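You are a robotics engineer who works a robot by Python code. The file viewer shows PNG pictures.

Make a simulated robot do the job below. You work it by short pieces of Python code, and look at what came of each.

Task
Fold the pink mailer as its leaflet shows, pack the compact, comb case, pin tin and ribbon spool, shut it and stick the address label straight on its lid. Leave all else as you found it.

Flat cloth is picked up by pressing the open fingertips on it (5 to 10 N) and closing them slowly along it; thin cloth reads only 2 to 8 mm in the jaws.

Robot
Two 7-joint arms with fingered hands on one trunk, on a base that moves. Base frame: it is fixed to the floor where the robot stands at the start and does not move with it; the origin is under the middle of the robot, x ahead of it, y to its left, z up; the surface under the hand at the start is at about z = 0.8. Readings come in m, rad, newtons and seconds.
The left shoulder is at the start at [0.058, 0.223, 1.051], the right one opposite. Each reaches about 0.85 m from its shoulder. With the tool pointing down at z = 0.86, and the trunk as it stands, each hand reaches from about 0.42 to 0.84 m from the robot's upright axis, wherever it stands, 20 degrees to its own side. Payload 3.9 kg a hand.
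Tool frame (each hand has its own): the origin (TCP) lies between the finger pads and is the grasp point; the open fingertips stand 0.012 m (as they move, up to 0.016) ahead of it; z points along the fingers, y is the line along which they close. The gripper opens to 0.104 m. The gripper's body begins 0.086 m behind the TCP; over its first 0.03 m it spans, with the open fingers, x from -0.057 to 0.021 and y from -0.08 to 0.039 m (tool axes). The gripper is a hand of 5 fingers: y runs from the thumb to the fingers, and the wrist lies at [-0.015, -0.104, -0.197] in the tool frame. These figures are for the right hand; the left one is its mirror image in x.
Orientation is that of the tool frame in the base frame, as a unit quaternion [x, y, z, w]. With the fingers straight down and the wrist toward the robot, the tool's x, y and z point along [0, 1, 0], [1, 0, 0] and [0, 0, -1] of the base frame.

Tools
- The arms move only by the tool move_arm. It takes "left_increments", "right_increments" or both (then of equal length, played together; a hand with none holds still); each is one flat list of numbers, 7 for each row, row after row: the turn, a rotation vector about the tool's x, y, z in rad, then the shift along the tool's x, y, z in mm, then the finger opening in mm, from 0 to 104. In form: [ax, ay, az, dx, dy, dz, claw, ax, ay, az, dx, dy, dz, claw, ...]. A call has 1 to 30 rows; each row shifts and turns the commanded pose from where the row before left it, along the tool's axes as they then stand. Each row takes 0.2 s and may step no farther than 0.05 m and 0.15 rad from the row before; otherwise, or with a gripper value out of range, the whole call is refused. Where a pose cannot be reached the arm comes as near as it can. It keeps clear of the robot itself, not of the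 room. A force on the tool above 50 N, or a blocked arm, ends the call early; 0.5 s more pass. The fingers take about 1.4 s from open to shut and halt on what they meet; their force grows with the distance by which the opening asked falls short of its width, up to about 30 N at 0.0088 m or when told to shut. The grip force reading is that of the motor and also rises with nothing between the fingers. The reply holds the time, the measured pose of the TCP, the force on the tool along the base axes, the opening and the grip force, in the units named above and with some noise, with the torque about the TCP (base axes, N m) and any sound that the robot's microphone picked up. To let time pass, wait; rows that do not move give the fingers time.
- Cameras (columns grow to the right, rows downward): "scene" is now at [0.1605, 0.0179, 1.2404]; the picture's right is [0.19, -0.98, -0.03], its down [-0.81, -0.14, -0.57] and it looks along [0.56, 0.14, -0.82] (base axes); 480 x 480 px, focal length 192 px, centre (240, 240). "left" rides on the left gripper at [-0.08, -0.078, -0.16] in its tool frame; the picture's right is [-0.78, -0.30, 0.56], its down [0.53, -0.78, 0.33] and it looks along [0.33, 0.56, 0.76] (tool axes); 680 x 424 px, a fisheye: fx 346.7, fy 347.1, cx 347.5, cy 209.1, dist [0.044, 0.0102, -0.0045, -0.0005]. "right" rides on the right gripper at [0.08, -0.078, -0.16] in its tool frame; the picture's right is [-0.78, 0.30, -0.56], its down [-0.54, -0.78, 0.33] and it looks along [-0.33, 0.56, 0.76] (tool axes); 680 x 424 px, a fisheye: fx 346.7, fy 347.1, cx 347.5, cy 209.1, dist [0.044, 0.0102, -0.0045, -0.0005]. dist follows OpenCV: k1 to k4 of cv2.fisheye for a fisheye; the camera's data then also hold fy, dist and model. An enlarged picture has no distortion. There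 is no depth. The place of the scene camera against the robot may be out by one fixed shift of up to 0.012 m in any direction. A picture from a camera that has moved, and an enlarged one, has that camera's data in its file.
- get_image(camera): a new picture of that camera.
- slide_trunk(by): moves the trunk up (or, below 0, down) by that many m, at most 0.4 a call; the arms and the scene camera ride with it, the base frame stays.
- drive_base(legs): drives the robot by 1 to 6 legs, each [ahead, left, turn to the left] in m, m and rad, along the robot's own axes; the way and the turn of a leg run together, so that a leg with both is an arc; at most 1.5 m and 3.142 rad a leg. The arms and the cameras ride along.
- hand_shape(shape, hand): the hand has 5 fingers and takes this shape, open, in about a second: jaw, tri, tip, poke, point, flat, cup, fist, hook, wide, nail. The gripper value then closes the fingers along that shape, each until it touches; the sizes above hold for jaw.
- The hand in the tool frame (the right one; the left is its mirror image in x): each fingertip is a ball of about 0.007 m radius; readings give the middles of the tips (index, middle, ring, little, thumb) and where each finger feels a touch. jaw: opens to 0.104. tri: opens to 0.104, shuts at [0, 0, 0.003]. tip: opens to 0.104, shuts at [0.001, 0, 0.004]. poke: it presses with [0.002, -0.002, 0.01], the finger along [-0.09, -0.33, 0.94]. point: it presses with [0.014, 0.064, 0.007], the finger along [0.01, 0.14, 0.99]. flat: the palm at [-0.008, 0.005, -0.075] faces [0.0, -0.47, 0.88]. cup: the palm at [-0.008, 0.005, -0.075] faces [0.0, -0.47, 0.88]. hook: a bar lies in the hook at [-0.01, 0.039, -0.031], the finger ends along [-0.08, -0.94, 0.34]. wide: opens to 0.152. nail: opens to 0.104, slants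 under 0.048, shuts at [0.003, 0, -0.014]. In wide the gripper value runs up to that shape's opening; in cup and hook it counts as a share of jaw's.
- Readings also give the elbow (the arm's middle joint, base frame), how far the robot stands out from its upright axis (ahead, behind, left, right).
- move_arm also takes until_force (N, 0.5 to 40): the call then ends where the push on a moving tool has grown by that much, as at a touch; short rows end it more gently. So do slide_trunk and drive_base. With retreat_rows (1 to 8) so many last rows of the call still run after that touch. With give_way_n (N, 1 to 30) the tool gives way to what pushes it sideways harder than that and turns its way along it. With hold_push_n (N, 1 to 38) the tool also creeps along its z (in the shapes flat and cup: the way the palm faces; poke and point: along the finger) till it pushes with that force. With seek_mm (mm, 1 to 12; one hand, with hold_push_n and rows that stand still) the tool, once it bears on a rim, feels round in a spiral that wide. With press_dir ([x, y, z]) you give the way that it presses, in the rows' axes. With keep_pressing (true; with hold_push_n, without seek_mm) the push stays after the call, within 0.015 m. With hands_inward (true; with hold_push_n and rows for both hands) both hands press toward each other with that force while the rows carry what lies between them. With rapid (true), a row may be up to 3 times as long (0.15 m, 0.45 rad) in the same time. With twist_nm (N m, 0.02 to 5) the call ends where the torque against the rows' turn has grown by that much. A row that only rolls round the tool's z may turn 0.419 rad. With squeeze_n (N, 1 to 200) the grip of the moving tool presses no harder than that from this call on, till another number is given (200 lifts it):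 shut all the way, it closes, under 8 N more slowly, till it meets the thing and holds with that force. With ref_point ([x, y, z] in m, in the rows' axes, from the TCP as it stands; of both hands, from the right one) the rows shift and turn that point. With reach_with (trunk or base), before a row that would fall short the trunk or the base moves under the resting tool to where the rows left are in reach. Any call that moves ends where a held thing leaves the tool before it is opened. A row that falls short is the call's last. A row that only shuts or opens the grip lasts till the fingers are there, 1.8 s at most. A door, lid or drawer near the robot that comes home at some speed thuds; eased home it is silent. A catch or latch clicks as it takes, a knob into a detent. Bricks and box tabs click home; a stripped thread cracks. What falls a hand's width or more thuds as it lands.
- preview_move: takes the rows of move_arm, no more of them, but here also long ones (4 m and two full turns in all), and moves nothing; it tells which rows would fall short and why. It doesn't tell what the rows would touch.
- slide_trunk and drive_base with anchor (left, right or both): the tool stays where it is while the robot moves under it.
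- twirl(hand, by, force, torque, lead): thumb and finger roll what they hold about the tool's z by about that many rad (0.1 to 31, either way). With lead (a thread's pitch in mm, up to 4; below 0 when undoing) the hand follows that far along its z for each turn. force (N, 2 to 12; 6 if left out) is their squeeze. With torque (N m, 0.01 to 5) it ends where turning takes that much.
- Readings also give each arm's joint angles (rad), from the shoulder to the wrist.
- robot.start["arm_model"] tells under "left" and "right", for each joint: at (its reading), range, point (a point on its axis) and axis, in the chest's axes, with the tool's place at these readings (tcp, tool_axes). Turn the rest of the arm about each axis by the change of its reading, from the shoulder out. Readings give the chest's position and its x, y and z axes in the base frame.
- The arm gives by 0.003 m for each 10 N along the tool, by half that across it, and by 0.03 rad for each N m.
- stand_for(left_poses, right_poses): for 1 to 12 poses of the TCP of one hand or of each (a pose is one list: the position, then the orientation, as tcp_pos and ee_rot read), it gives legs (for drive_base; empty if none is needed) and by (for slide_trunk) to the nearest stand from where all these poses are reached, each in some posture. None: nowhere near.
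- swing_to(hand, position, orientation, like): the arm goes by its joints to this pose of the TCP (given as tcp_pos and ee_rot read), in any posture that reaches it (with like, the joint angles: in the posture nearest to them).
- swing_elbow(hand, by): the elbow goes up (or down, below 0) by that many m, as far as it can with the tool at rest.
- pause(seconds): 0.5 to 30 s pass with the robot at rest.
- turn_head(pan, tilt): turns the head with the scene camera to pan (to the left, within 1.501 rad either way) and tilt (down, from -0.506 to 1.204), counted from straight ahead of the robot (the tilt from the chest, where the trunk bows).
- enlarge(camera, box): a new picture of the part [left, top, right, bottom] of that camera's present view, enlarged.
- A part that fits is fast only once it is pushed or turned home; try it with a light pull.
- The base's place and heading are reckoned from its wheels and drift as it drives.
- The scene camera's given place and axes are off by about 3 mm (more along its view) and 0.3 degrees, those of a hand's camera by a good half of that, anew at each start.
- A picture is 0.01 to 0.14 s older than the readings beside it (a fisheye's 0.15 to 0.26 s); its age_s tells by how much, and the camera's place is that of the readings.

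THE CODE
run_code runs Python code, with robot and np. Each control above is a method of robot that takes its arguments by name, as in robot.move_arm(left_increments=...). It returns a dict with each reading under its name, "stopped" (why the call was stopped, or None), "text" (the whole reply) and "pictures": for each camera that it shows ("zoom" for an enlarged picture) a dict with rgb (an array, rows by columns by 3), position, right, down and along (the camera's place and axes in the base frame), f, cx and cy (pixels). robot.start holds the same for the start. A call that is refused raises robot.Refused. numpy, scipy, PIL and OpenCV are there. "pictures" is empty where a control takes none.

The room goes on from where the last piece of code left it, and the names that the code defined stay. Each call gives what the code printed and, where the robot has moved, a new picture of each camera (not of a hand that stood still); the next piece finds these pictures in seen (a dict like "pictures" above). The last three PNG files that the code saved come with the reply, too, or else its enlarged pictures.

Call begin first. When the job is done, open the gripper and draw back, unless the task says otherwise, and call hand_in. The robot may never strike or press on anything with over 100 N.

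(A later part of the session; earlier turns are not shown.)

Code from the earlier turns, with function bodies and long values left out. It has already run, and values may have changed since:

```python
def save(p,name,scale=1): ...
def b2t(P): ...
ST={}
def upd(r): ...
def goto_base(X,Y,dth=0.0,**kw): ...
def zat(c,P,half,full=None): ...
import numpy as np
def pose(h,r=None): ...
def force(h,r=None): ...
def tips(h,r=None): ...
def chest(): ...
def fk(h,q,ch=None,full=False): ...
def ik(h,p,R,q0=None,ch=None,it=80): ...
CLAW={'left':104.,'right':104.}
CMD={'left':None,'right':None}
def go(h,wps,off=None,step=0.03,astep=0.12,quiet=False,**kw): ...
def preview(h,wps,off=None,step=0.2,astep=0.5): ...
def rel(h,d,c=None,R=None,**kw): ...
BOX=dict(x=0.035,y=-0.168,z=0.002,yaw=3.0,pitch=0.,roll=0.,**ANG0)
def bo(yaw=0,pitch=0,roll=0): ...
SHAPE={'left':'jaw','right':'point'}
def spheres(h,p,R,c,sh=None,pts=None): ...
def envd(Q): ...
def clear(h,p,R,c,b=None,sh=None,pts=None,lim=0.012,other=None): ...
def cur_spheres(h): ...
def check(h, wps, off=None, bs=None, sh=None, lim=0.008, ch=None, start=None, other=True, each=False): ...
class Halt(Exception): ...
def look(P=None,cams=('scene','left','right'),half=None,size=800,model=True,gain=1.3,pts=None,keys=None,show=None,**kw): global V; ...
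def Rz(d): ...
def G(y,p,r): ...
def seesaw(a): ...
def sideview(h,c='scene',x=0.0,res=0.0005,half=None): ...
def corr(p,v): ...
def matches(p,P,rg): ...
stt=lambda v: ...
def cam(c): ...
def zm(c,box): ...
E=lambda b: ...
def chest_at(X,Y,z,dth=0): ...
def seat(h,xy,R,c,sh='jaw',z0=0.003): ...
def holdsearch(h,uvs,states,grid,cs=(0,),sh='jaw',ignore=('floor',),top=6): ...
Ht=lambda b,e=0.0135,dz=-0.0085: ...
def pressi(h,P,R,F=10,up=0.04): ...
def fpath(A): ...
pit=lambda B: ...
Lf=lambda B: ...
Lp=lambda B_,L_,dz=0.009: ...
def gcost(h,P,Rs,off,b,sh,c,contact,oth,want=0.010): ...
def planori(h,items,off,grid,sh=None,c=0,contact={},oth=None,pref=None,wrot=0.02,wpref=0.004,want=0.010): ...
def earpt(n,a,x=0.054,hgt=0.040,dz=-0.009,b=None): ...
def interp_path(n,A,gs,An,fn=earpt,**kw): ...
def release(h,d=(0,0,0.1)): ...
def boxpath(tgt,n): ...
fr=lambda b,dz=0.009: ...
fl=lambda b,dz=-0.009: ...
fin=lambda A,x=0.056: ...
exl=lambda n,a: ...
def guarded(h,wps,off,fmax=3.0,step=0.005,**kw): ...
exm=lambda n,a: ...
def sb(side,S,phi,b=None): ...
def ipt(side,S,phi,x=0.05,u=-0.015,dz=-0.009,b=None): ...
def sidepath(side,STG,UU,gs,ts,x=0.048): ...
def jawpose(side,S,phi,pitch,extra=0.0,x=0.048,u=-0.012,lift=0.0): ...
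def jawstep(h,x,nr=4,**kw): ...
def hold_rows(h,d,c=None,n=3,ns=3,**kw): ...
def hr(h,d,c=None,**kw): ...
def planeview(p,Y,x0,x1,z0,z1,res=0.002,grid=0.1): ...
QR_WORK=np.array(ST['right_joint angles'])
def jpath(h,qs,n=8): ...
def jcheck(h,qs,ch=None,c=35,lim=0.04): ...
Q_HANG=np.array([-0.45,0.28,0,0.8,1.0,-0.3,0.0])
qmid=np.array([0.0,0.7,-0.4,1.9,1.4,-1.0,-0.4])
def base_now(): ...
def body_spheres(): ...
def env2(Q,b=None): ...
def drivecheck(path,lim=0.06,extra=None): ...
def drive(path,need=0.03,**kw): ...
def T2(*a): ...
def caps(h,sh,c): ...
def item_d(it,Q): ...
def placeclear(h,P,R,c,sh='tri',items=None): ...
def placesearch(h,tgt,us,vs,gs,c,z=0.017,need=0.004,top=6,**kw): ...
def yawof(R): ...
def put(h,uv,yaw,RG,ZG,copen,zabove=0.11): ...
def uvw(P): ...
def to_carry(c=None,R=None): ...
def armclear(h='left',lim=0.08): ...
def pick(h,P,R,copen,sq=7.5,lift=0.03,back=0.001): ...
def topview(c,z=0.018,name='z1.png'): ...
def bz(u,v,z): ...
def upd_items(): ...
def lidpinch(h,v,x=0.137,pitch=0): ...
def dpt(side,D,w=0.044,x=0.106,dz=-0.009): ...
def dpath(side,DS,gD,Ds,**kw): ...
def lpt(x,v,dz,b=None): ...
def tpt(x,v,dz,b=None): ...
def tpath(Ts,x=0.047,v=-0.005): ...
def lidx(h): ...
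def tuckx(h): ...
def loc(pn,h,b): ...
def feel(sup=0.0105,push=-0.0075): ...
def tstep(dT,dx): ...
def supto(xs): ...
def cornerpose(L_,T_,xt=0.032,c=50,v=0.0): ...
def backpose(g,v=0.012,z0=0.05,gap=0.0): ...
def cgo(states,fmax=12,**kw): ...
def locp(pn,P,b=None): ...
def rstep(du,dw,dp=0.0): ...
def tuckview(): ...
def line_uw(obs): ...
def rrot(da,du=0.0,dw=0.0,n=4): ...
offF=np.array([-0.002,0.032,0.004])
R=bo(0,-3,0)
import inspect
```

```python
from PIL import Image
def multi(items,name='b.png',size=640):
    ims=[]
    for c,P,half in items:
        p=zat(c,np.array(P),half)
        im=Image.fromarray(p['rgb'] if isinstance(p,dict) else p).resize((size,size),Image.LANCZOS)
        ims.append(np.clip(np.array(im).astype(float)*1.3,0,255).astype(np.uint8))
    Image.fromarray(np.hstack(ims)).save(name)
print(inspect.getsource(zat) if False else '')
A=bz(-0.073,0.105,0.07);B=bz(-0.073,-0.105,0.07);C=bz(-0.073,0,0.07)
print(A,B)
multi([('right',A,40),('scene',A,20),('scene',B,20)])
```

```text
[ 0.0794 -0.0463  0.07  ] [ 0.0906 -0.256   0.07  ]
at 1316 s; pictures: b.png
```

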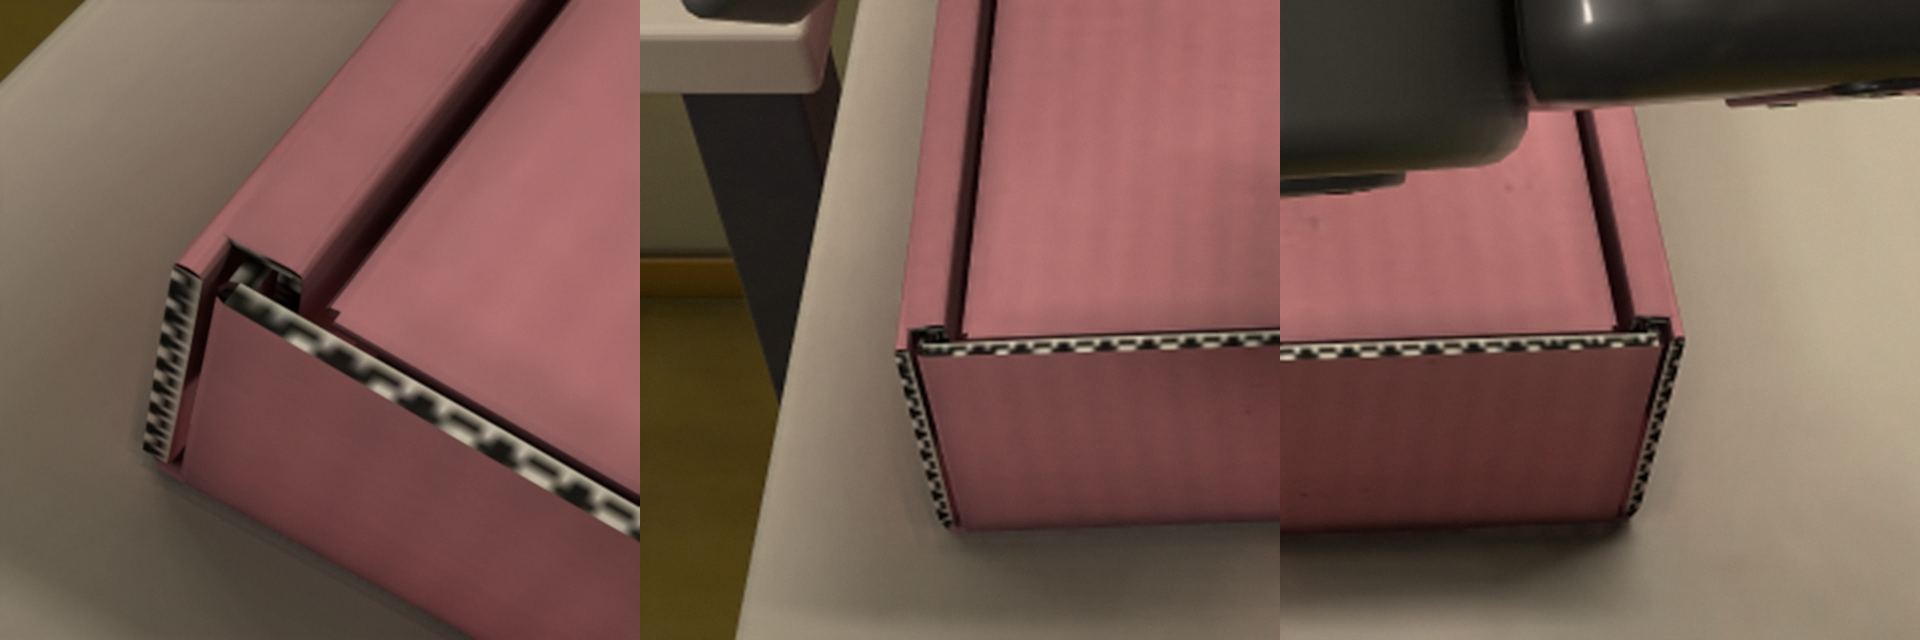

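```python
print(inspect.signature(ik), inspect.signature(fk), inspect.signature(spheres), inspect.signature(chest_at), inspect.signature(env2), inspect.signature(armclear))
pl,Rl=pose('left')
print(pl,Rl, CLAW, SHAPE)
wps=[(pl+np.array([0.008,0,0.003]),Rl,0),(np.array([0.258,-0.11,0.11]),Rl,0),(np.array([0.25,-0.06,0.16]),Rl,0)]
print(check('left',wps))
for j in robot.start['arm_model']['left'] if isinstance(robot.start['arm_model']['left'],list) else robot.start['arm_model']['left'].items(): print(j)
```

```text
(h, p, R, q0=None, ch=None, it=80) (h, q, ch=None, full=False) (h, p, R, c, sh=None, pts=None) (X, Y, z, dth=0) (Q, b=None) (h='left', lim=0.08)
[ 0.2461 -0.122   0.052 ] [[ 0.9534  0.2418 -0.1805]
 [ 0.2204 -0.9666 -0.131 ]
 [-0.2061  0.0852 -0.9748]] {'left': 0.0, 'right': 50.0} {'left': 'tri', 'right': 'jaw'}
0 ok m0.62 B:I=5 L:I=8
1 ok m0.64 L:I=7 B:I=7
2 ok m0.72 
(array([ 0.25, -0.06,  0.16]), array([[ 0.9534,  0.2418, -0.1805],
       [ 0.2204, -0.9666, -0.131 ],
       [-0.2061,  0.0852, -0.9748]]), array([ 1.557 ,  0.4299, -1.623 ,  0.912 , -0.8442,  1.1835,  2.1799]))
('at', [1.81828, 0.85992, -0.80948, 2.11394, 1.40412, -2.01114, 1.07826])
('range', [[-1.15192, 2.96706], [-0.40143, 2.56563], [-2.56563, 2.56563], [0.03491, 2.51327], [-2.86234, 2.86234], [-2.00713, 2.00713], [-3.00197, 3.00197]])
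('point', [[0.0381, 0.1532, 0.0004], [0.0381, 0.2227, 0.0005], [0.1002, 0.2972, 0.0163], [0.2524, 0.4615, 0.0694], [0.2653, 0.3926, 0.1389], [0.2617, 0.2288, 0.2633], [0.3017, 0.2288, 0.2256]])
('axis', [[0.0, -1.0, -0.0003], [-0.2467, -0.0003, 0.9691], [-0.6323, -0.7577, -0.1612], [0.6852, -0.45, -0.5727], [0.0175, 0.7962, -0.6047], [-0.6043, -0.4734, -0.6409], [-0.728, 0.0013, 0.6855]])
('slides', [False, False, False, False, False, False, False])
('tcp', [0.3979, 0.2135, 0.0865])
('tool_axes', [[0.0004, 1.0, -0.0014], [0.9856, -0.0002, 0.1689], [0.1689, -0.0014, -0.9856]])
at 1316 s; pictures: none, as the robot has not moved
```

```python
go('left',wps,step=0.02)
wps2=[(np.array([0.2,0.03,0.2]),Rl,0)]
check('left',wps2)
go('left',wps2)
pr,Rr=pose('right')
go('right',[(np.array([0.03,-0.26,0.2]),Rr,50)])
print(force('left'),force('right'))
p=zm('scene',[350,205,480,335]); save(p['rgb'],'b.png',1.5)
look(size=640,model=False)
```

```text
t=1318.7 | L p=[ 0.2503 -0.0606  0.1571] F=[-0.1  0.  -0.2] gap=0.0 gf=10.0
0 ok m0.79 
t=1320.0 | L p=[0.2012 0.0306 0.2028] F=[ 0.6 -0.2  0.5] gap=0.0 gf=9.8
t=1321.6 | R p=[ 0.0287 -0.2614  0.1995] F=[-0.3  0.9  0.3] gap=50.2 gf=0.2
[-0.3094  0.3928  0.8   ] [-0.2775  0.9017  0.3   ]
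at 1322 s; pictures: scene, right, left, b.png, a.png
```

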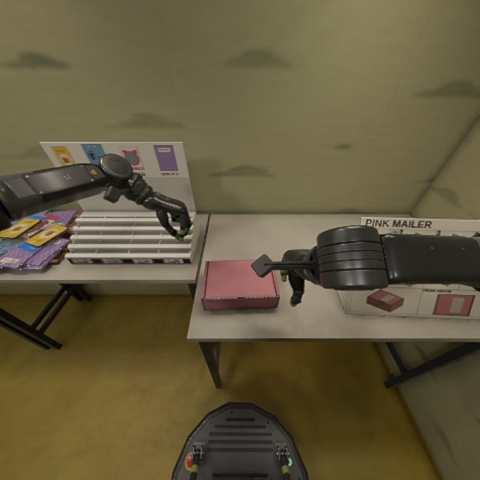

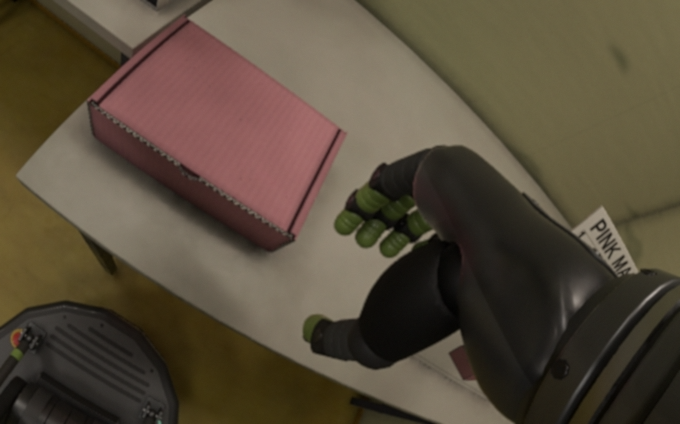

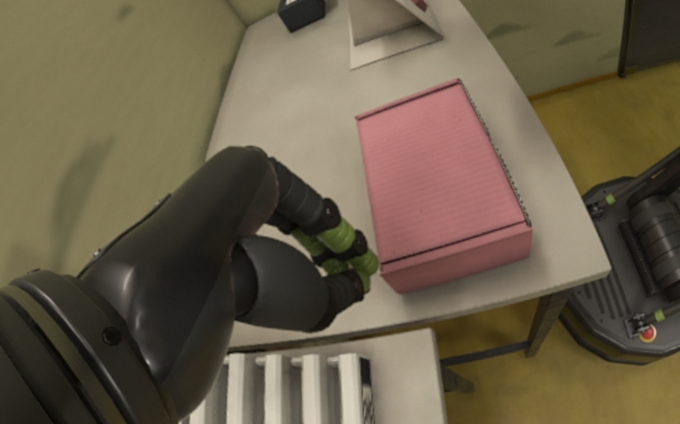

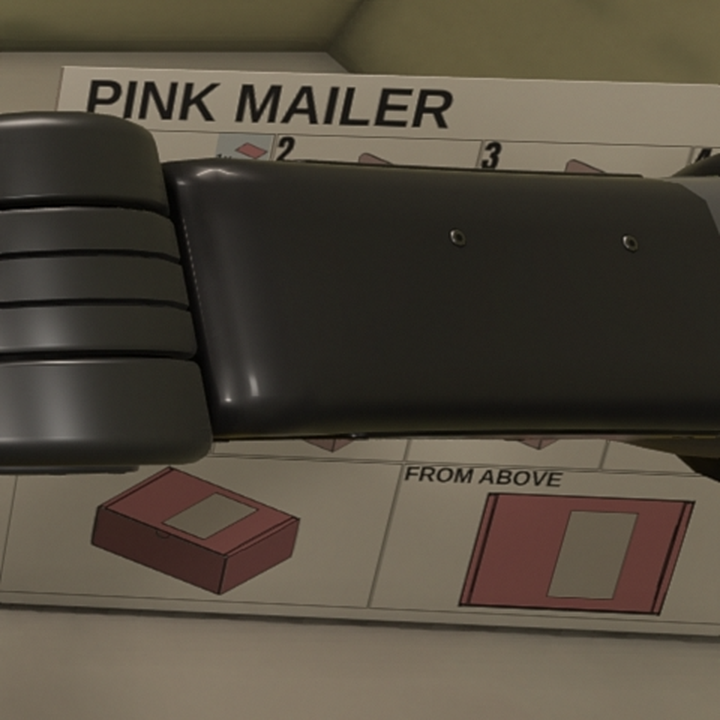

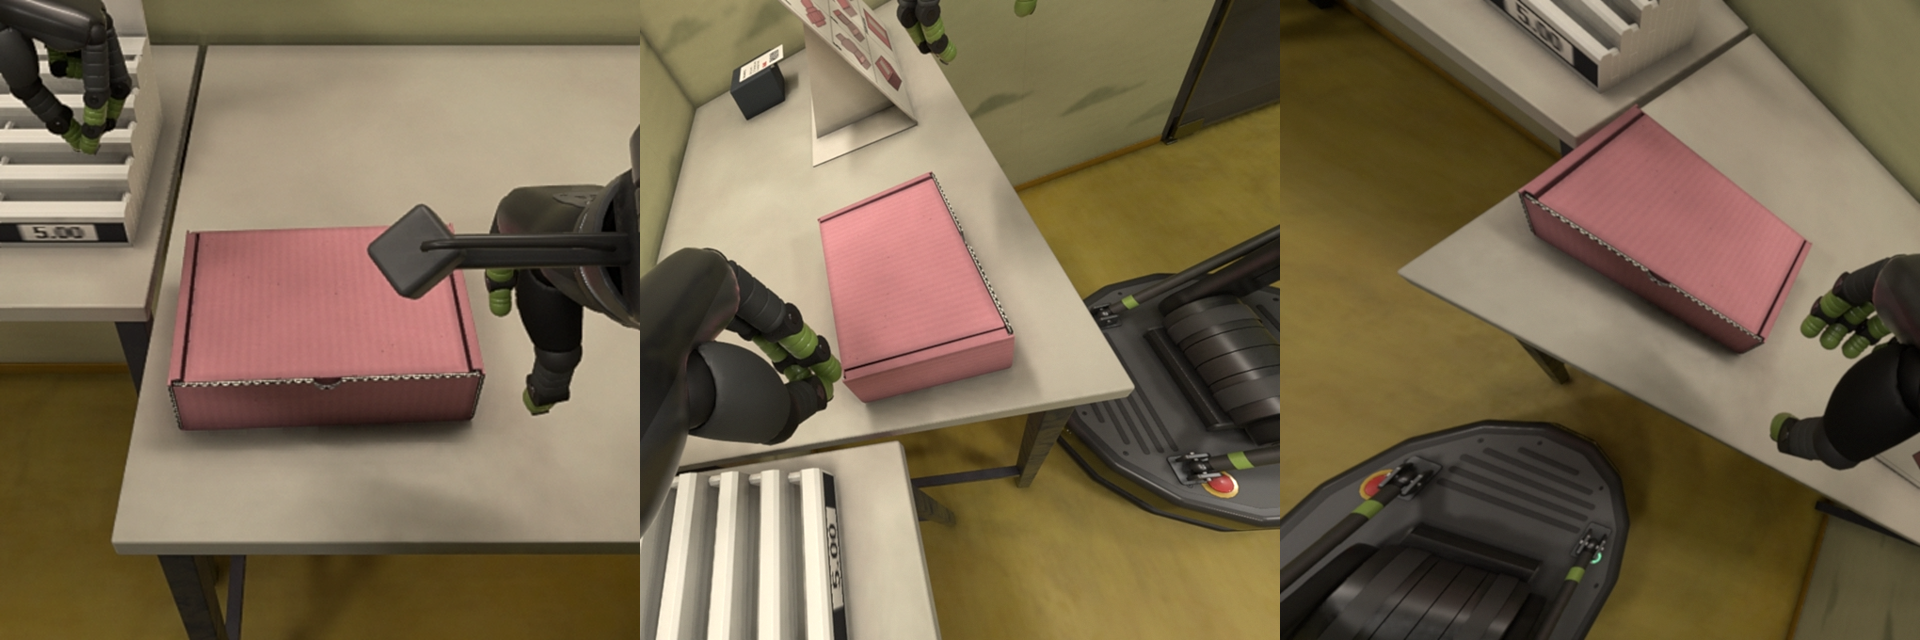

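```python
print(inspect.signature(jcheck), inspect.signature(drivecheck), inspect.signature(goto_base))
print(np.round(Q_HANG,2),np.round(qmid,2),np.round(QR_WORK,2))
print([k for k in ST.keys()])
import dis
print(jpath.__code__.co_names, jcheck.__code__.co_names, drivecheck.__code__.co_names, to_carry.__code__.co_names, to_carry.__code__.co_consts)
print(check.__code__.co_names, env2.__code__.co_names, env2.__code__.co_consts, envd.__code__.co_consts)
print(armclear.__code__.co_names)
```

```text
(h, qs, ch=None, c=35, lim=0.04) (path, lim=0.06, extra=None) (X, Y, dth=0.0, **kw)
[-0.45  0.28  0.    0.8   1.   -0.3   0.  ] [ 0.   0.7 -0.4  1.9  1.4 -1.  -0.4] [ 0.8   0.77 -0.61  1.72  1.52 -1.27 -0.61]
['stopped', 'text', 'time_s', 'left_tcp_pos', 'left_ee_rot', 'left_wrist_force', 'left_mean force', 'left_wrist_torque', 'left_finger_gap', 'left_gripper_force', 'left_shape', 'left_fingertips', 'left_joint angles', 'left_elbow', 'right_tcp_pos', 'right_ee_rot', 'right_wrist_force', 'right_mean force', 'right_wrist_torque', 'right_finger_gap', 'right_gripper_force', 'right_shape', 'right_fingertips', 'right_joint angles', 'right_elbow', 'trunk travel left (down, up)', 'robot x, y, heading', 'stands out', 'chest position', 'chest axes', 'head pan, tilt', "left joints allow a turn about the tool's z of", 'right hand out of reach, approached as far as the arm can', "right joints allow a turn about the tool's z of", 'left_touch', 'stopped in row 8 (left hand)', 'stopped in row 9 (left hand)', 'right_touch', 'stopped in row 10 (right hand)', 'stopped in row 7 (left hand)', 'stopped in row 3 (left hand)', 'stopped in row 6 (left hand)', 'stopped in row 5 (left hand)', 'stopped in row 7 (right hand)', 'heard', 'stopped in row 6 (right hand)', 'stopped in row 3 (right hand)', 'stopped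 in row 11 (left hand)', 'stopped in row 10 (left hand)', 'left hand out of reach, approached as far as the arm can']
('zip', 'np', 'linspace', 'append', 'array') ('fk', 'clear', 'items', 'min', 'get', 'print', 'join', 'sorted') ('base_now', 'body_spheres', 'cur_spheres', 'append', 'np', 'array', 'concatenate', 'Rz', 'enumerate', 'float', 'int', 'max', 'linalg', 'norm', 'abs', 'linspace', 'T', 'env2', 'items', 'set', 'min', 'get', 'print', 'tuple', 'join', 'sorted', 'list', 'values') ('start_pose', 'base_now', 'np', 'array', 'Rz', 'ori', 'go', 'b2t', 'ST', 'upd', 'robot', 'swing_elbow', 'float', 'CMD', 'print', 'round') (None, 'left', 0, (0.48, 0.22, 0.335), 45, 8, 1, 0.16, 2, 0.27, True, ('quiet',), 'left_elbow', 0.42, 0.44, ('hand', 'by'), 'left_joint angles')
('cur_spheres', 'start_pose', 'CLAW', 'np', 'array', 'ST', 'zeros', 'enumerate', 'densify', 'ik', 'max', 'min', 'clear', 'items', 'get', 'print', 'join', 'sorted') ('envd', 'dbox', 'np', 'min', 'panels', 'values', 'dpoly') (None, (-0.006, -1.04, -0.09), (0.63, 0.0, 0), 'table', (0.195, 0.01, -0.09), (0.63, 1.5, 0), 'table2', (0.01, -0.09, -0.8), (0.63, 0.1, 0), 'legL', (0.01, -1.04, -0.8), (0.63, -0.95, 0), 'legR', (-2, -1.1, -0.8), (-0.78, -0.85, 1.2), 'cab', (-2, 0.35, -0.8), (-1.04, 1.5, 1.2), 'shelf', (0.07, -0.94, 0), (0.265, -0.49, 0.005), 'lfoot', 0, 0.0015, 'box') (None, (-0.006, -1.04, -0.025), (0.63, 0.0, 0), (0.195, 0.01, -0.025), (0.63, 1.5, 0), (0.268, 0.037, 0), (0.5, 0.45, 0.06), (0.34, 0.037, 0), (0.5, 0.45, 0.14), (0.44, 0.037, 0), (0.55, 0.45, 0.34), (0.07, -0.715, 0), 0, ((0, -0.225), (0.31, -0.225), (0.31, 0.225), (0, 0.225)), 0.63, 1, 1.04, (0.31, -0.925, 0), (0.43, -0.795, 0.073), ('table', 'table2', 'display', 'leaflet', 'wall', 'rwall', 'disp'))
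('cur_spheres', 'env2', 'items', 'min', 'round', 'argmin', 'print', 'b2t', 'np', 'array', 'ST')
at 1322 s; pictures: none, as the robot has not moved
```

```python
upd(robot.slide_trunk(by=0.4685-chest()[0][2])); CMD['left']=None; CMD['right']=None
print(chest()[0], pose('left')[0], pose('right')[0])
drive([(-0.49,-0.30,0)])
print(base_now(), pose('left')[0], pose('right')[0])
qn=np.array(ST['right_joint angles']); print(qn)
qs=jpath('right',[qn,qmid,Q_HANG])
print(type(qs), len(qs), qs[0] if len(qs) else None)
```

```text
[-0.3544 -0.1498  0.4691] [0.2004 0.0289 0.2884] [ 0.0273 -0.2605  0.2884]
0 (np.float64(-0.49), np.float64(-0.3), np.float64(0.0)) legL:base=55
base [-0.493 -0.301 -0.003]  
(np.float64(-0.4930788454485294), np.float64(-0.300621326873436), np.float64(-0.0030973265985974616)) [ 0.0331 -0.1221  0.29  ] [-0.1416 -0.4114  0.2896]
[ 1.155  0.649 -1.038  2.403  0.894 -1.941  1.349]
<class 'list'> 16 [ 1.0106  0.6554 -0.9583  2.3401  0.9573 -1.8234  1.1304]
at 1325 s; pictures: scene, right, left
```

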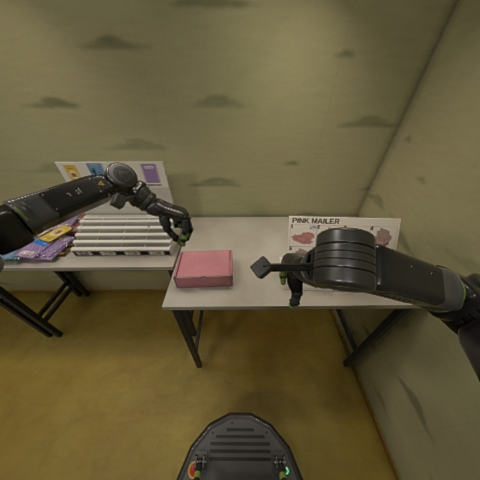

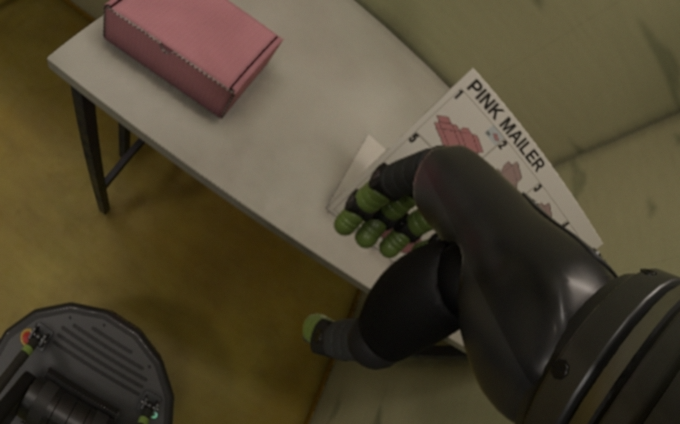

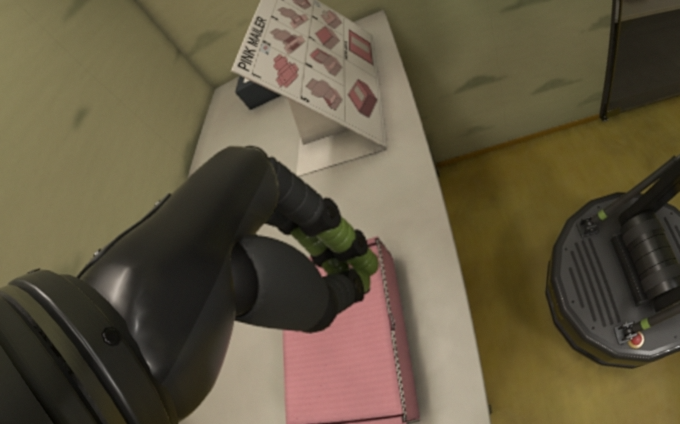

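```python
w=jcheck('right',qs)
print(type(w), w[0] if w else None)
for q in qs[::2]+[qs[-1]]:
    print(np.round(fk('right',q)[0],3))
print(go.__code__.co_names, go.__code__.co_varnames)
```

```text
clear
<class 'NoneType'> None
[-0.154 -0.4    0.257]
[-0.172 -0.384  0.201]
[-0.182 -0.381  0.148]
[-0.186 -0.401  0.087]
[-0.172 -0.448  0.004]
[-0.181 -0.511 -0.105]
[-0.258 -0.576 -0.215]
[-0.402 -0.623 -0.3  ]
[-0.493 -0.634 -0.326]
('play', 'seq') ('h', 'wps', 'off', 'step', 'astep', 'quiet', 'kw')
at 1325 s; pictures: none, as the robot has not moved
```

```python
wps=[(fk('right',q)[0],fk('right',q)[1],50) for q in qs]
try:
    go('right',wps,step=0.04,astep=0.14)
except Halt as e: print('halt',e)
print(np.round(ST['right_joint angles'],2), pose('right')[0])
rel('right',(0,0.06,0))
print(np.round(ST['right_joint angles'],2), pose('right')[0], ST['stands out'])
armclear('right')
```

```text
t=1333.8 | R p=[-0.4944 -0.6318 -0.3288] F=[-0.2  1.   1. ] gap=50.2 gf=0.1
[-0.38  0.47 -0.55  0.77  0.95 -0.09  0.57] [-0.4944 -0.6318 -0.3288]
t=1334.6 | R p=[-0.4971 -0.5713 -0.3289] F=[-0.1 -0.3  0.6] gap=50.2 gf=0.0
[-0.48  0.25 -0.18  0.88  0.52 -0.22  0.59] [-0.4971 -0.5713 -0.3289] [0.607, 0.308, 0.489, 0.367]
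elbow [-0.613 -0.598  0.177] [-0.48  0.25 -0.18  0.88  0.52 -0.22  0.59] {}
at 1335 s; pictures: scene, right
```

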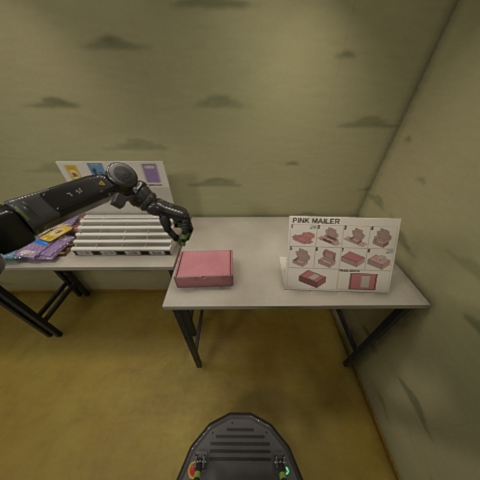

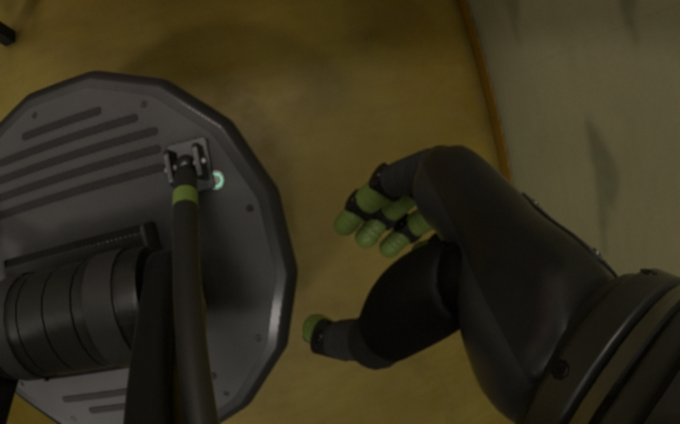

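```python
q=np.array(ST['left_joint angles']); 
o=fk('left',q,full=True)
print(type(o),len(o))
for x in o: print(np.round(np.array(x),3))
print(pose('left'))
r=ik('left',pose('left')[0],pose('left')[1],q0=q); print(r)
s=spheres('left',np.zeros(3),np.eye(3),20,'tri'); print(type(s), len(s))
for x in s: print(x if not hasattr(x,'shape') else x.shape)
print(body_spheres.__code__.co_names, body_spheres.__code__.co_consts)
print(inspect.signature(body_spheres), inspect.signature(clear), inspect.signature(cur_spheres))
```

```text
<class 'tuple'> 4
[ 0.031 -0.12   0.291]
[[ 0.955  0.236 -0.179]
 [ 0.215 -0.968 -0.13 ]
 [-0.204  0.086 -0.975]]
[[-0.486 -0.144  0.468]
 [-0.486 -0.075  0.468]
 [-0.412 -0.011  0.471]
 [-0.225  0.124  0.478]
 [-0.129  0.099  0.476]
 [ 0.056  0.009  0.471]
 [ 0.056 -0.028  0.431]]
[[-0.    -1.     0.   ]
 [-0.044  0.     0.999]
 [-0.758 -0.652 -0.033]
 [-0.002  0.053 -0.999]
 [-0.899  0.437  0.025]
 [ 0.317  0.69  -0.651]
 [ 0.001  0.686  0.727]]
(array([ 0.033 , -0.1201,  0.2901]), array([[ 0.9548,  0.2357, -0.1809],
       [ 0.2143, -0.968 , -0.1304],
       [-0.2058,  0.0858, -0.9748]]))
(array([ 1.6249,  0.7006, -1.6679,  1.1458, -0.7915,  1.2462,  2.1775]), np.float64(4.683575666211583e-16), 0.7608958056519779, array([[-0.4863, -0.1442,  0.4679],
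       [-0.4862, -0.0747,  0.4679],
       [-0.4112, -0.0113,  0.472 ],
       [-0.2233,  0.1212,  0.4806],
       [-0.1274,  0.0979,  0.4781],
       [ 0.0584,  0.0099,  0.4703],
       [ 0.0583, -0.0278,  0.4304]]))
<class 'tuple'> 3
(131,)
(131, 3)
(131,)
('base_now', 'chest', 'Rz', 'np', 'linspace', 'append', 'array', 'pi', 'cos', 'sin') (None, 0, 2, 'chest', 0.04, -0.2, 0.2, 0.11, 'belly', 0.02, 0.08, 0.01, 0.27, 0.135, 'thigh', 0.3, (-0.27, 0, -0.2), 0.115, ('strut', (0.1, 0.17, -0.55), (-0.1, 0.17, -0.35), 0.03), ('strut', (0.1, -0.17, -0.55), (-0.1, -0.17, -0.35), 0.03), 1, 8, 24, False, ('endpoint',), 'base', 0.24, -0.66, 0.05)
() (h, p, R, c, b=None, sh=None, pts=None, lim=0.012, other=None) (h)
at 1335 s; pictures: none, as the robot has not moved
```

```python
def armsph(P):
    # P: joint points; returns centres, radii
    C=[];Rr=[]
    for a,b,r in [(P[1],P[3],0.06),(P[3],P[4],0.055),(P[4],P[5],0.047),(P[5],P[6],0.045)]:
        for t in np.linspace(0,1,7): C.append(a+(b-a)*t); Rr.append(r)
    return np.array(C),np.array(Rr)
def armgap(P):
    C,Rr=armsph(P); e=env2(C)
    return {k:float(np.min(v-Rr)) for k,v in e.items()}
def handgap(h,p,R,c,sh):
    n,C,Rr=spheres(h,p,R,c,sh); e=env2(C)
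    return {k:(float(np.min(v-Rr)),n[int(np.argmin(v-Rr))]) for k,v in e.items()}
def Rside(theta,psi=0,up=False):
    # fingers point to -Y (turned psi toward +X), tilted theta down
    z=np.array([np.sin(np.radians(psi)),-np.cos(np.radians(psi)),0])*np.cos(np.radians(theta))+np.array([0,0,-np.sin(np.radians(theta))])
    y=np.array([0,0,1.0]); y=y-z*(y@z); y/=np.linalg.norm(y)
    if up: y=-y
    return np.column_stack([np.cross(y,z),y,z])
PL=np.array([0.297,-0.835,0.076])
for th,psi,up,sh in [(20,0,0,'tri'),(25,0,0,'tri'),(30,0,0,'tri'),(35,0,0,'tri'),(30,10,0,'tri'),(30,0,0,'tip'),(0,0,1,'tip'),(0,15,1,'tip'),(10,0,1,'tip'),(0,25,1,'tip')]:
    g=handgap('left',PL,Rside(th,psi,up),25,sh)
    print(th,psi,up,sh,{k:(round(v[0]*1000),v[1]) for k,v in g.items() if v[0]<0.04})
n,C,Rr=spheres('left',np.zeros(3),np.eye(3),0,'tri')
for k in dict.fromkeys(n):
    m=n==k
    print(k,m.sum(),np.round(C[m][0],3),np.round(C[m][-1],3),np.round(Rr[m][[0,-1]],3))
```

```text
20 0 0 tri {'table': (9, np.str_('W')), 'disp': (3, np.str_('T')), 'lfoot': (23, np.str_('C'))}
25 0 0 tri {'table': (28, np.str_('W')), 'disp': (3, np.str_('T')), 'lfoot': (39, np.str_('W'))}
30 0 0 tri {'disp': (3, np.str_('T'))}
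35 0 0 tri {'disp': (3, np.str_('T'))}
30 10 0 tri {'leaflet': (26, np.str_('C')), 'disp': (6, np.str_('T'))}
30 0 0 tip {'disp': (3, np.str_('T'))}
0 0 1 tip {'table': (32, np.str_('I')), 'disp': (1, np.str_('I')), 'lfoot': (32, np.str_('L'))}
0 15 1 tip {'table': (32, np.str_('I')), 'leaflet': (14, np.str_('W')), 'disp': (3, np.str_('I')), 'lfoot': (32, np.str_('M'))}
10 0 1 tip {'table': (38, np.str_('I')), 'disp': (2, np.str_('I'))}
0 25 1 tip {'table': (32, np.str_('I')), 'leaflet': (-13, np.str_('W')), 'disp': (3, np.str_('I')), 'lfoot': (31, np.str_('I'))}
I 19 [-0.008  0.03  -0.081] [-0.008  0.006  0.004] [0.01  0.008]
M 20 [ 0.011  0.03  -0.084] [0.008 0.006 0.004] [0.01  0.008]
T 17 [-0.005 -0.028 -0.1  ] [ 0.    -0.007  0.002] [0.015 0.008]
P 24 [-0.004  0.022 -0.086] [ 0.03  -0.045 -0.122] [0.017 0.017]
W 4 [ 0.015 -0.06  -0.138] [ 0.015 -0.104 -0.197] [0.037 0.037]
C 14 [-0.02  -0.075 -0.16 ] [-0.087 -0.09  -0.177] [0.008 0.024]
R 16 [ 0.029  0.03  -0.083] [ 0.026 -0.01  -0.06 ] [0.01  0.008]
L 17 [ 0.046  0.03  -0.085] [ 0.038 -0.012 -0.061] [0.01  0.008]
at 1335 s; pictures: none, as the robot has not moved
```

```python
import time
rng=np.random.default_rng(0)
LIM=np.array(robot.start['arm_model']['left']['range'])
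def sols(h,p,R,ch,n=10,seeds=[]):
    out=[]
    for i in range(n+len(seeds)):
        q0=np.array(seeds[i]) if i<len(seeds) else LIM[:,0]+(LIM[:,1]-LIM[:,0])*rng.uniform(0.15,0.85,7)
        q,e,m,P=ik(h,p,R,q0=q0,ch=ch,it=60)
        if e<1e-3:
            g=armgap(P); k=min(g,key=g.get)
            out.append((q,m,g[k],k,P[3]))
    return out
t0=time.time()
for st in [(-0.16,-0.61,-35),(-0.135,-0.668,-55),(-0.2,-0.5,-10),(-0.17,-0.5,-25),(-0.17,-0.55,-20)]:
    ch=chest_at(st[0],st[1],0.4685,st[2])
    for th,psi,up in [(30,0,0),(0,0,1)]:
        S=sols('left',PL,Rside(th,psi,up),ch,n=8)
        S.sort(key=lambda s:-min(s[2],0.05)-0.05*min(s[1],0.5))
        print(st,th,up,len(S))
        for s in S[:3]: print('    ',np.round(s[0],2),'m%.2f'%s[1],s[3],round(s[2]*1000),np.round(s[4],2))
print(time.time()-t0)
```

```text
(-0.16, -0.61, -35) 30 0 5
     [ 0.69  0.67 -1.42  1.22  0.6   0.76  0.34] m1.07 leaflet 25 [ 0.23 -0.38  0.26]
     [ 0.68  0.66 -1.4   1.22 -2.56 -0.76 -2.79] m0.21 leaflet 25 [ 0.23 -0.38  0.26]
     [ 0.25  0.38 -0.44  1.22 -0.67  0.78  1.08] m0.78 leaflet -10 [ 0.12 -0.4   0.17]
(-0.16, -0.61, -35) 0 1 4
     [ 1.17  0.75 -1.95  1.61 -0.02 -0.08 -1.89] m0.61 leaflet 22 [ 0.29 -0.4   0.36]
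     [ 1.16  0.75 -1.95  1.61  0.02 -0.08 -1.93] m0.62 leaflet 22 [ 0.29 -0.39  0.36]
     [ 0.34  0.57 -0.69  1.61 -2.03  0.69 -0.59] m0.83 leaflet -7 [ 0.16 -0.36  0.21]
(-0.135, -0.668, -55) 30 0 7
     [-0.    1.08 -0.91  1.61  0.79  0.87  0.03] m0.91 leaflet 32 [ 0.29 -0.4   0.3 ]
     [-0.12  1.02 -0.71  1.61  0.65  0.81  0.12] m0.91 leaflet 29 [ 0.27 -0.39  0.29]
     [-0.37  0.56 -0.01  1.61 -0.4   0.74  0.88] m0.78 leaflet 3 [ 0.15 -0.38  0.2 ]
(-0.135, -0.668, -55) 0 1 8
     [ 0.52  1.31 -1.47  1.99 -0.74 -0.26 -1.37] m0.52 leaflet 40 [ 0.34 -0.42  0.38]
     [-0.43  0.77 -0.09  1.99 -2.08  0.54 -0.52] m0.52 leaflet -1 [ 0.19 -0.35  0.25]
     [-0.43  0.76 -0.08  1.99 -2.08  0.55 -0.53] m0.52 leaflet -2 [ 0.19 -0.36  0.24]
(-0.2, -0.5, -10) 30 0 0
(-0.2, -0.5, -10) 0 1 7
     [ 1.18 -0.36 -2.53  0.33 -2.77 -0.59  1.44] m0.04 leaflet -38 [ 0.1  -0.46  0.34]
     [ 1.   -0.3  -1.33  0.33  2.01 -0.67  1.76] m0.10 leaflet -43 [ 0.09 -0.44  0.3 ]
     [ 1.   -0.3  -1.33  0.33  2.01 -0.67  1.76] m0.10 leaflet -43 [ 0.09 -0.44  0.3 ]
(-0.17, -0.5, -25) 30 0 6
     [ 0.84  0.04 -1.4   0.51  0.27  0.88  0.65] m0.45 leaflet -19 [ 0.16 -0.41  0.25]
     [ 0.84  0.04 -1.39  0.51  0.26  0.88  0.66] m0.44 leaflet -19 [ 0.16 -0.41  0.25]
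     [ 0.74  0.   -0.95  0.51 -0.27  0.88  0.81] m0.40 leaflet -24 [ 0.14 -0.42  0.24]
(-0.17, -0.5, -25) 0 1 4
     [ 0.81  0.2  -1.19  1.08 -1.8   0.54 -0.65] m0.60 leaflet -13 [ 0.17 -0.36  0.25]
     [ 0.81  0.2  -1.18  1.08 -1.8   0.55 -0.66] m0.60 leaflet -13 [ 0.17 -0.36  0.25]
     [ 0.75  0.17 -1.06  1.08 -1.88  0.61 -0.69] m0.57 leaflet -17 [ 0.16 -0.37  0.24]
(-0.17, -0.55, -20) 30 0 6
     [ 0.8   0.1  -1.33  0.63  0.11  0.88  0.72] m0.50 leaflet -21 [ 0.15 -0.41  0.24]
     [ 0.78  0.1  -1.26  0.63  0.03  0.88  0.75] m0.50 leaflet -21 [ 0.14 -0.41  0.24]
     [ 0.98  0.09 -1.92  0.63 -2.33 -0.97 -2.63] m0.37 leaflet -27 [ 0.17 -0.43  0.28]
(-0.17, -0.55, -20) 0 1 8
     [ 1.22  0.23 -2.    1.16 -0.59  0.15 -1.22] m0.57 leaflet -12 [ 0.22 -0.39  0.35]
     [ 0.96  0.28 -1.5   1.16 -1.51  0.4  -0.7 ] m0.68 leaflet -16 [ 0.19 -0.37  0.28]
     [ 1.16  0.25 -1.87  1.16 -1.    0.2  -0.92] m0.66 leaflet -16 [ 0.21 -0.38  0.33]
2.192514419555664
at 1335 s; pictures: none, as the robot has not moved
```

```python
bs=body_spheres(); print(type(bs),len(bs)); 
print([ (x.shape if hasattr(x,'shape') else len(x)) for x in bs][:5])
for st in [(-0.135,-0.668,-55),(-0.135,-0.6,-55),(-0.135,-0.6,-70),(-0.135,-0.55,-70),(-0.135,-0.668,-70),(-0.14,-0.55,-85),(-0.14,-0.62,-85)]:
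    ch=chest_at(st[0],st[1],0.4685,st[2])
    for th,psi,up in [(30,0,0),(0,0,1)]:
        S=sols('left',PL,Rside(th,psi,up),ch,n=14)
        S=[s for s in S if s[1]>0.3]
        S.sort(key=lambda s:-s[4][2])
        print(st,th,up,[ (round(s[4][2],2),round(s[2]*1000),round(s[1],1)) for s in S])
```

```text
<class 'tuple'> 3
[(64,), (64, 3), (64,)]
(-0.135, -0.668, -55) 30 0 [(np.float64(0.32), 37, 0.9), (np.float64(0.31), 37, 0.9), (np.float64(0.29), 31, 0.9), (np.float64(0.27), 29, 0.9), (np.float64(0.18), -25, 0.8), (np.float64(0.17), -31, 0.7), (np.float64(0.15), -50, 0.5), (np.float64(0.15), -49, 0.5), (np.float64(0.15), -49, 0.5), (np.float64(0.15), -49, 0.5)]
(-0.135, -0.668, -55) 0 1 [(np.float64(0.39), 42, 0.5), (np.float64(0.39), 42, 0.5), (np.float64(0.38), 41, 0.5), (np.float64(0.38), 41, 0.5), (np.float64(0.38), 40, 0.5), (np.float64(0.38), 40, 0.5), (np.float64(0.36), 37, 0.5), (np.float64(0.23), -9, 0.5), (np.float64(0.15), -38, 0.5), (np.float64(0.15), -37, 0.5), (np.float64(0.15), -37, 0.5)]
(-0.135, -0.6, -55) 30 0 [(np.float64(0.28), 37, 1.0), (np.float64(0.26), 37, 1.0), (np.float64(0.21), 37, 1.0), (np.float64(0.21), 37, 1.0), (np.float64(0.18), 23, 0.9), (np.float64(0.18), 17, 0.9), (np.float64(0.16), -13, 0.7), (np.float64(0.15), -22, 0.6), (np.float64(0.15), -33, 0.6), (np.float64(0.14), -49, 0.5), (np.float64(0.14), -49, 0.5), (np.float64(0.14), -49, 0.5), (np.float64(0.14), -48, 0.5)]
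(-0.135, -0.6, -55) 0 1 [(np.float64(0.39), 46, 0.4), (np.float64(0.39), 46, 0.4), (np.float64(0.35), 46, 0.6), (np.float64(0.34), 46, 0.6), (np.float64(0.21), 12, 0.6), (np.float64(0.19), 4, 0.6), (np.float64(0.19), 3, 0.6), (np.float64(0.19), 2, 0.6), (np.float64(0.19), 2, 0.6), (np.float64(0.19), 1, 0.6), (np.float64(0.18), -4, 0.6), (np.float64(0.18), -7, 0.6)]
(-0.135, -0.6, -70) 30 0 [(np.float64(0.34), 37, 0.9), (np.float64(0.34), 37, 0.9), (np.float64(0.27), 32, 0.7), (np.float64(0.17), -14, 0.6), (np.float64(0.15), -52, 0.4), (np.float64(0.15), -52, 0.4), (np.float64(0.15), -52, 0.4), (np.float64(0.15), -52, 0.4)]
(-0.135, -0.6, -70) 0 1 [(np.float64(0.4), 48, 0.5), (np.float64(0.4), 48, 0.5), (np.float64(0.4), 48, 0.5), (np.float64(0.4), 48, 0.5), (np.float64(0.4), 48, 0.5), (np.float64(0.4), 48, 0.5), (np.float64(0.38), 48, 0.5), (np.float64(0.19), -20, 0.5), (np.float64(0.18), -24, 0.5), (np.float64(0.18), -24, 0.5), (np.float64(0.16), -46, 0.4), (np.float64(0.16), -46, 0.4)]
(-0.135, -0.55, -70) 30 0 [(np.float64(0.32), 37, 0.9), (np.float64(0.29), 37, 0.9), (np.float64(0.26), 37, 0.9), (np.float64(0.18), 23, 0.8), (np.float64(0.16), 8, 0.7), (np.float64(0.14), -45, 0.4), (np.float64(0.14), -45, 0.4), (np.float64(0.14), -45, 0.4), (np.float64(0.14), -45, 0.4)]
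(-0.135, -0.55, -70) 0 1 [(np.float64(0.4), 48, 0.4), (np.float64(0.38), 48, 0.6), (np.float64(0.35), 48, 0.6), (np.float64(0.17), -4, 0.6), (np.float64(0.17), -4, 0.6), (np.float64(0.17), -4, 0.6), (np.float64(0.17), -4, 0.6), (np.float64(0.17), -5, 0.6), (np.float64(0.17), -6, 0.6), (np.float64(0.15), -42, 0.4), (np.float64(0.15), -42, 0.4), (np.float64(0.15), -42, 0.4)]
(-0.135, -0.668, -70) 30 0 [(np.float64(0.36), 37, 0.7), (np.float64(0.19), -46, 0.6), (np.float64(0.18), -52, 0.5), (np.float64(0.18), -54, 0.5), (np.float64(0.16), -44, 0.4), (np.float64(0.16), -44, 0.4), (np.float64(0.16), -44, 0.4), (np.float64(0.16), -44, 0.4)]
(-0.135, -0.668, -70) 0 1 [(np.float64(0.43), 46, 0.4), (np.float64(0.43), 46, 0.4), (np.float64(0.43), 46, 0.4), (np.float64(0.43), 46, 0.4), (np.float64(0.2), -41, 0.4), (np.float64(0.19), -39, 0.4), (np.float64(0.19), -39, 0.4), (np.float64(0.18), -40, 0.4), (np.float64(0.18), -40, 0.4), (np.float64(0.18), -40, 0.4), (np.float64(0.18), -40, 0.4)]
(-0.14, -0.55, -85) 30 0 [(np.float64(0.2), 14, 0.6), (np.float64(0.18), -3, 0.6), (np.float64(0.17), -22, 0.5), (np.float64(0.16), -32, 0.4), (np.float64(0.16), -49, 0.3), (np.float64(0.16), -49, 0.3), (np.float64(0.16), -49, 0.3), (np.float64(0.16), -49, 0.3), (np.float64(0.16), -49, 0.3)]
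(-0.14, -0.55, -85) 0 1 [(np.float64(0.43), 48, 0.5), (np.float64(0.43), 48, 0.5), (np.float64(0.43), 48, 0.5), (np.float64(0.43), 48, 0.5), (np.float64(0.43), 48, 0.5), (np.float64(0.19), -25, 0.5), (np.float64(0.19), -26, 0.5), (np.float64(0.17), -43, 0.4), (np.float64(0.17), -43, 0.4)]
(-0.14, -0.62, -85) 30 0 [(np.float64(0.37), 37, 0.5), (np.float64(0.19), -45, 0.4), (np.float64(0.19), -48, 0.4)]
(-0.14, -0.62, -85) 0 1 [(np.float64(0.45), 47, 0.4), (np.float64(0.45), 47, 0.4), (np.float64(0.45), 47, 0.4), (np.float64(0.45), 47, 0.4), (np.float64(0.2), -39, 0.4), (np.float64(0.2), -37, 0.3), (np.float64(0.2), -37, 0.3)]
at 1335 s; pictures: none, as the robot has not moved
```

```python
def pathcheck(h,wps,sh=None,ch=None,q0=None,start=None,n=6,lim=0.05):
    from scipy.spatial.transform import Rotation as Ro, Slerp
    p0,R0=start if start is not None else pose(h)
    q=np.array(ST[h+'_joint angles']) if q0 is None else np.array(q0)
    for i,w in enumerate(wps):
        p1,R1,c=w[:3]; sl=Slerp([0,1],Ro.from_matrix([R0,R1])); worst={}; mm=9; ee=0
        for t in np.linspace(0,1,n+1)[1:]:
            p=p0+(np.array(p1)-p0)*t; R=sl(t).as_matrix()
            q,e,m,P=ik(h,p,R,q0=q,ch=ch); mm=min(mm,m); ee=max(ee,e)
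            for k,v in armgap(P).items(): worst['arm:'+k]=min(worst.get('arm:'+k,9),v)
            for k,v in handgap(h,p,R,c,sh or SHAPE[h]).items(): 
                if v[0]<worst.get('h:'+k,(9,''))[0]: worst['h:'+k]=v
        s=' '.join('%s=%d'%(k,v*1000) if not isinstance(v,tuple) else '%s(%s)=%d'%(k,v[1],v[0]*1000) for k,v in worst.items() if (v[0] if isinstance(v,tuple) else v)<lim)
        print(i,'e%.3f m%.2f'%(ee,mm),np.round(q,2),'elb',np.round(P[3],2),s)
        p0,R0=np.array(p1),R1
    return q
bx0,by0,bd0=base_now()
Pc=np.array([bx0+0.45,by0+0.25,0.36]); Rc=Rz(58+bd0)@Rside(45)
q=pathcheck('left',[(Pc,Rc,30)],n=12)
print(preview('left',[(Pc,Rc,30)]))
```

```text
0 e0.000 m0.24 [ 0.9   1.54 -1.05  2.24  0.15 -0.14  1.33] elb [-0.46  0.25  0.46] 
every row is in reach
left fingertips at the last pose, as now bent (base frame): [[0.116, 0.412, 1.158], [0.12, 0.428, 1.159], [0.074, 0.459, 1.202], [0.073, 0.472, 1.205], [0.112, 0.421, 1.155]]
at 1335 s; pictures: scene
```

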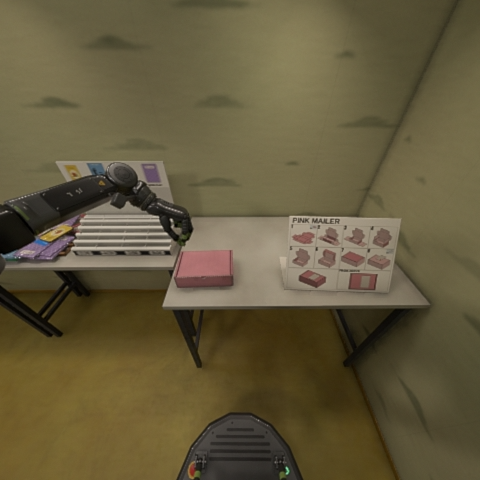

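```python
Pc=np.array([bx0+0.50,by0+0.24,0.36])
q=pathcheck('left',[(Pc,Rc,30)],n=12)
go('left',[(Pc,Rc,30)])
print(np.round(ST['left_joint angles'],2), b2t(np.array(ST['left_elbow'])))
print(drivecheck([(-0.30,-0.55,0),(-0.22,-0.58,-30),(-0.14,-0.58,-58)]))
```

```text
0 e0.000 m0.37 [ 1.03  1.37 -1.12  2.09  0.62 -0.18  0.83] elb [-0.41  0.24  0.43] 
t=1339.3 | L p=[ 0.0056 -0.0614  0.3606] F=[-0.1 -0.3 -0.4] gap=28.6 gf=0.0
[ 1.69  1.39 -1.85  2.1  -0.12 -0.15  1.65] [-0.405   0.2437  0.4714]
0 (np.float64(-0.3), np.float64(-0.55), np.float64(0.0)) clear
1 (np.float64(-0.22), np.float64(-0.58), np.float64(-30.0)) clear
2 (np.float64(-0.14), np.float64(-0.58), np.float64(-58.0)) clear
9
at 1339 s; pictures: scene, left
```

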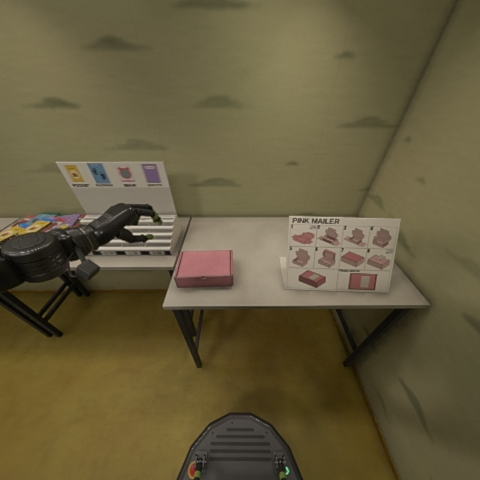

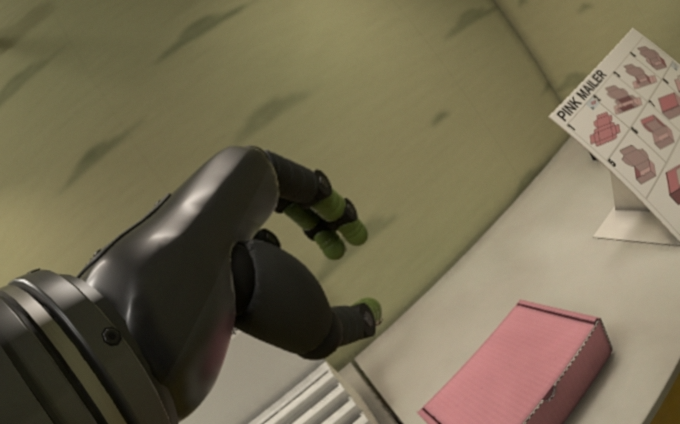

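```python
drive([(-0.30,-0.55,0)])
upd(robot.turn_head(pan=-0.35,tilt=0.85))
pL=zat('scene',np.array([0.10,-0.72,0.05]),62); save(pL['rgb'],'b.png',1.6)
pL2=zat('scene',np.array([0.10,-0.825,0.045]),32); save(pL2['rgb'],'c.png',1.6)
print(pL2['rgb'].shape)
```

```text
0 (np.float64(-0.3), np.float64(-0.55), np.float64(0.0)) clear
base [-0.294 -0.556  0.111]  
(480, 480, 3)
at 1343 s; pictures: scene, right, left, b.png, c.png
```

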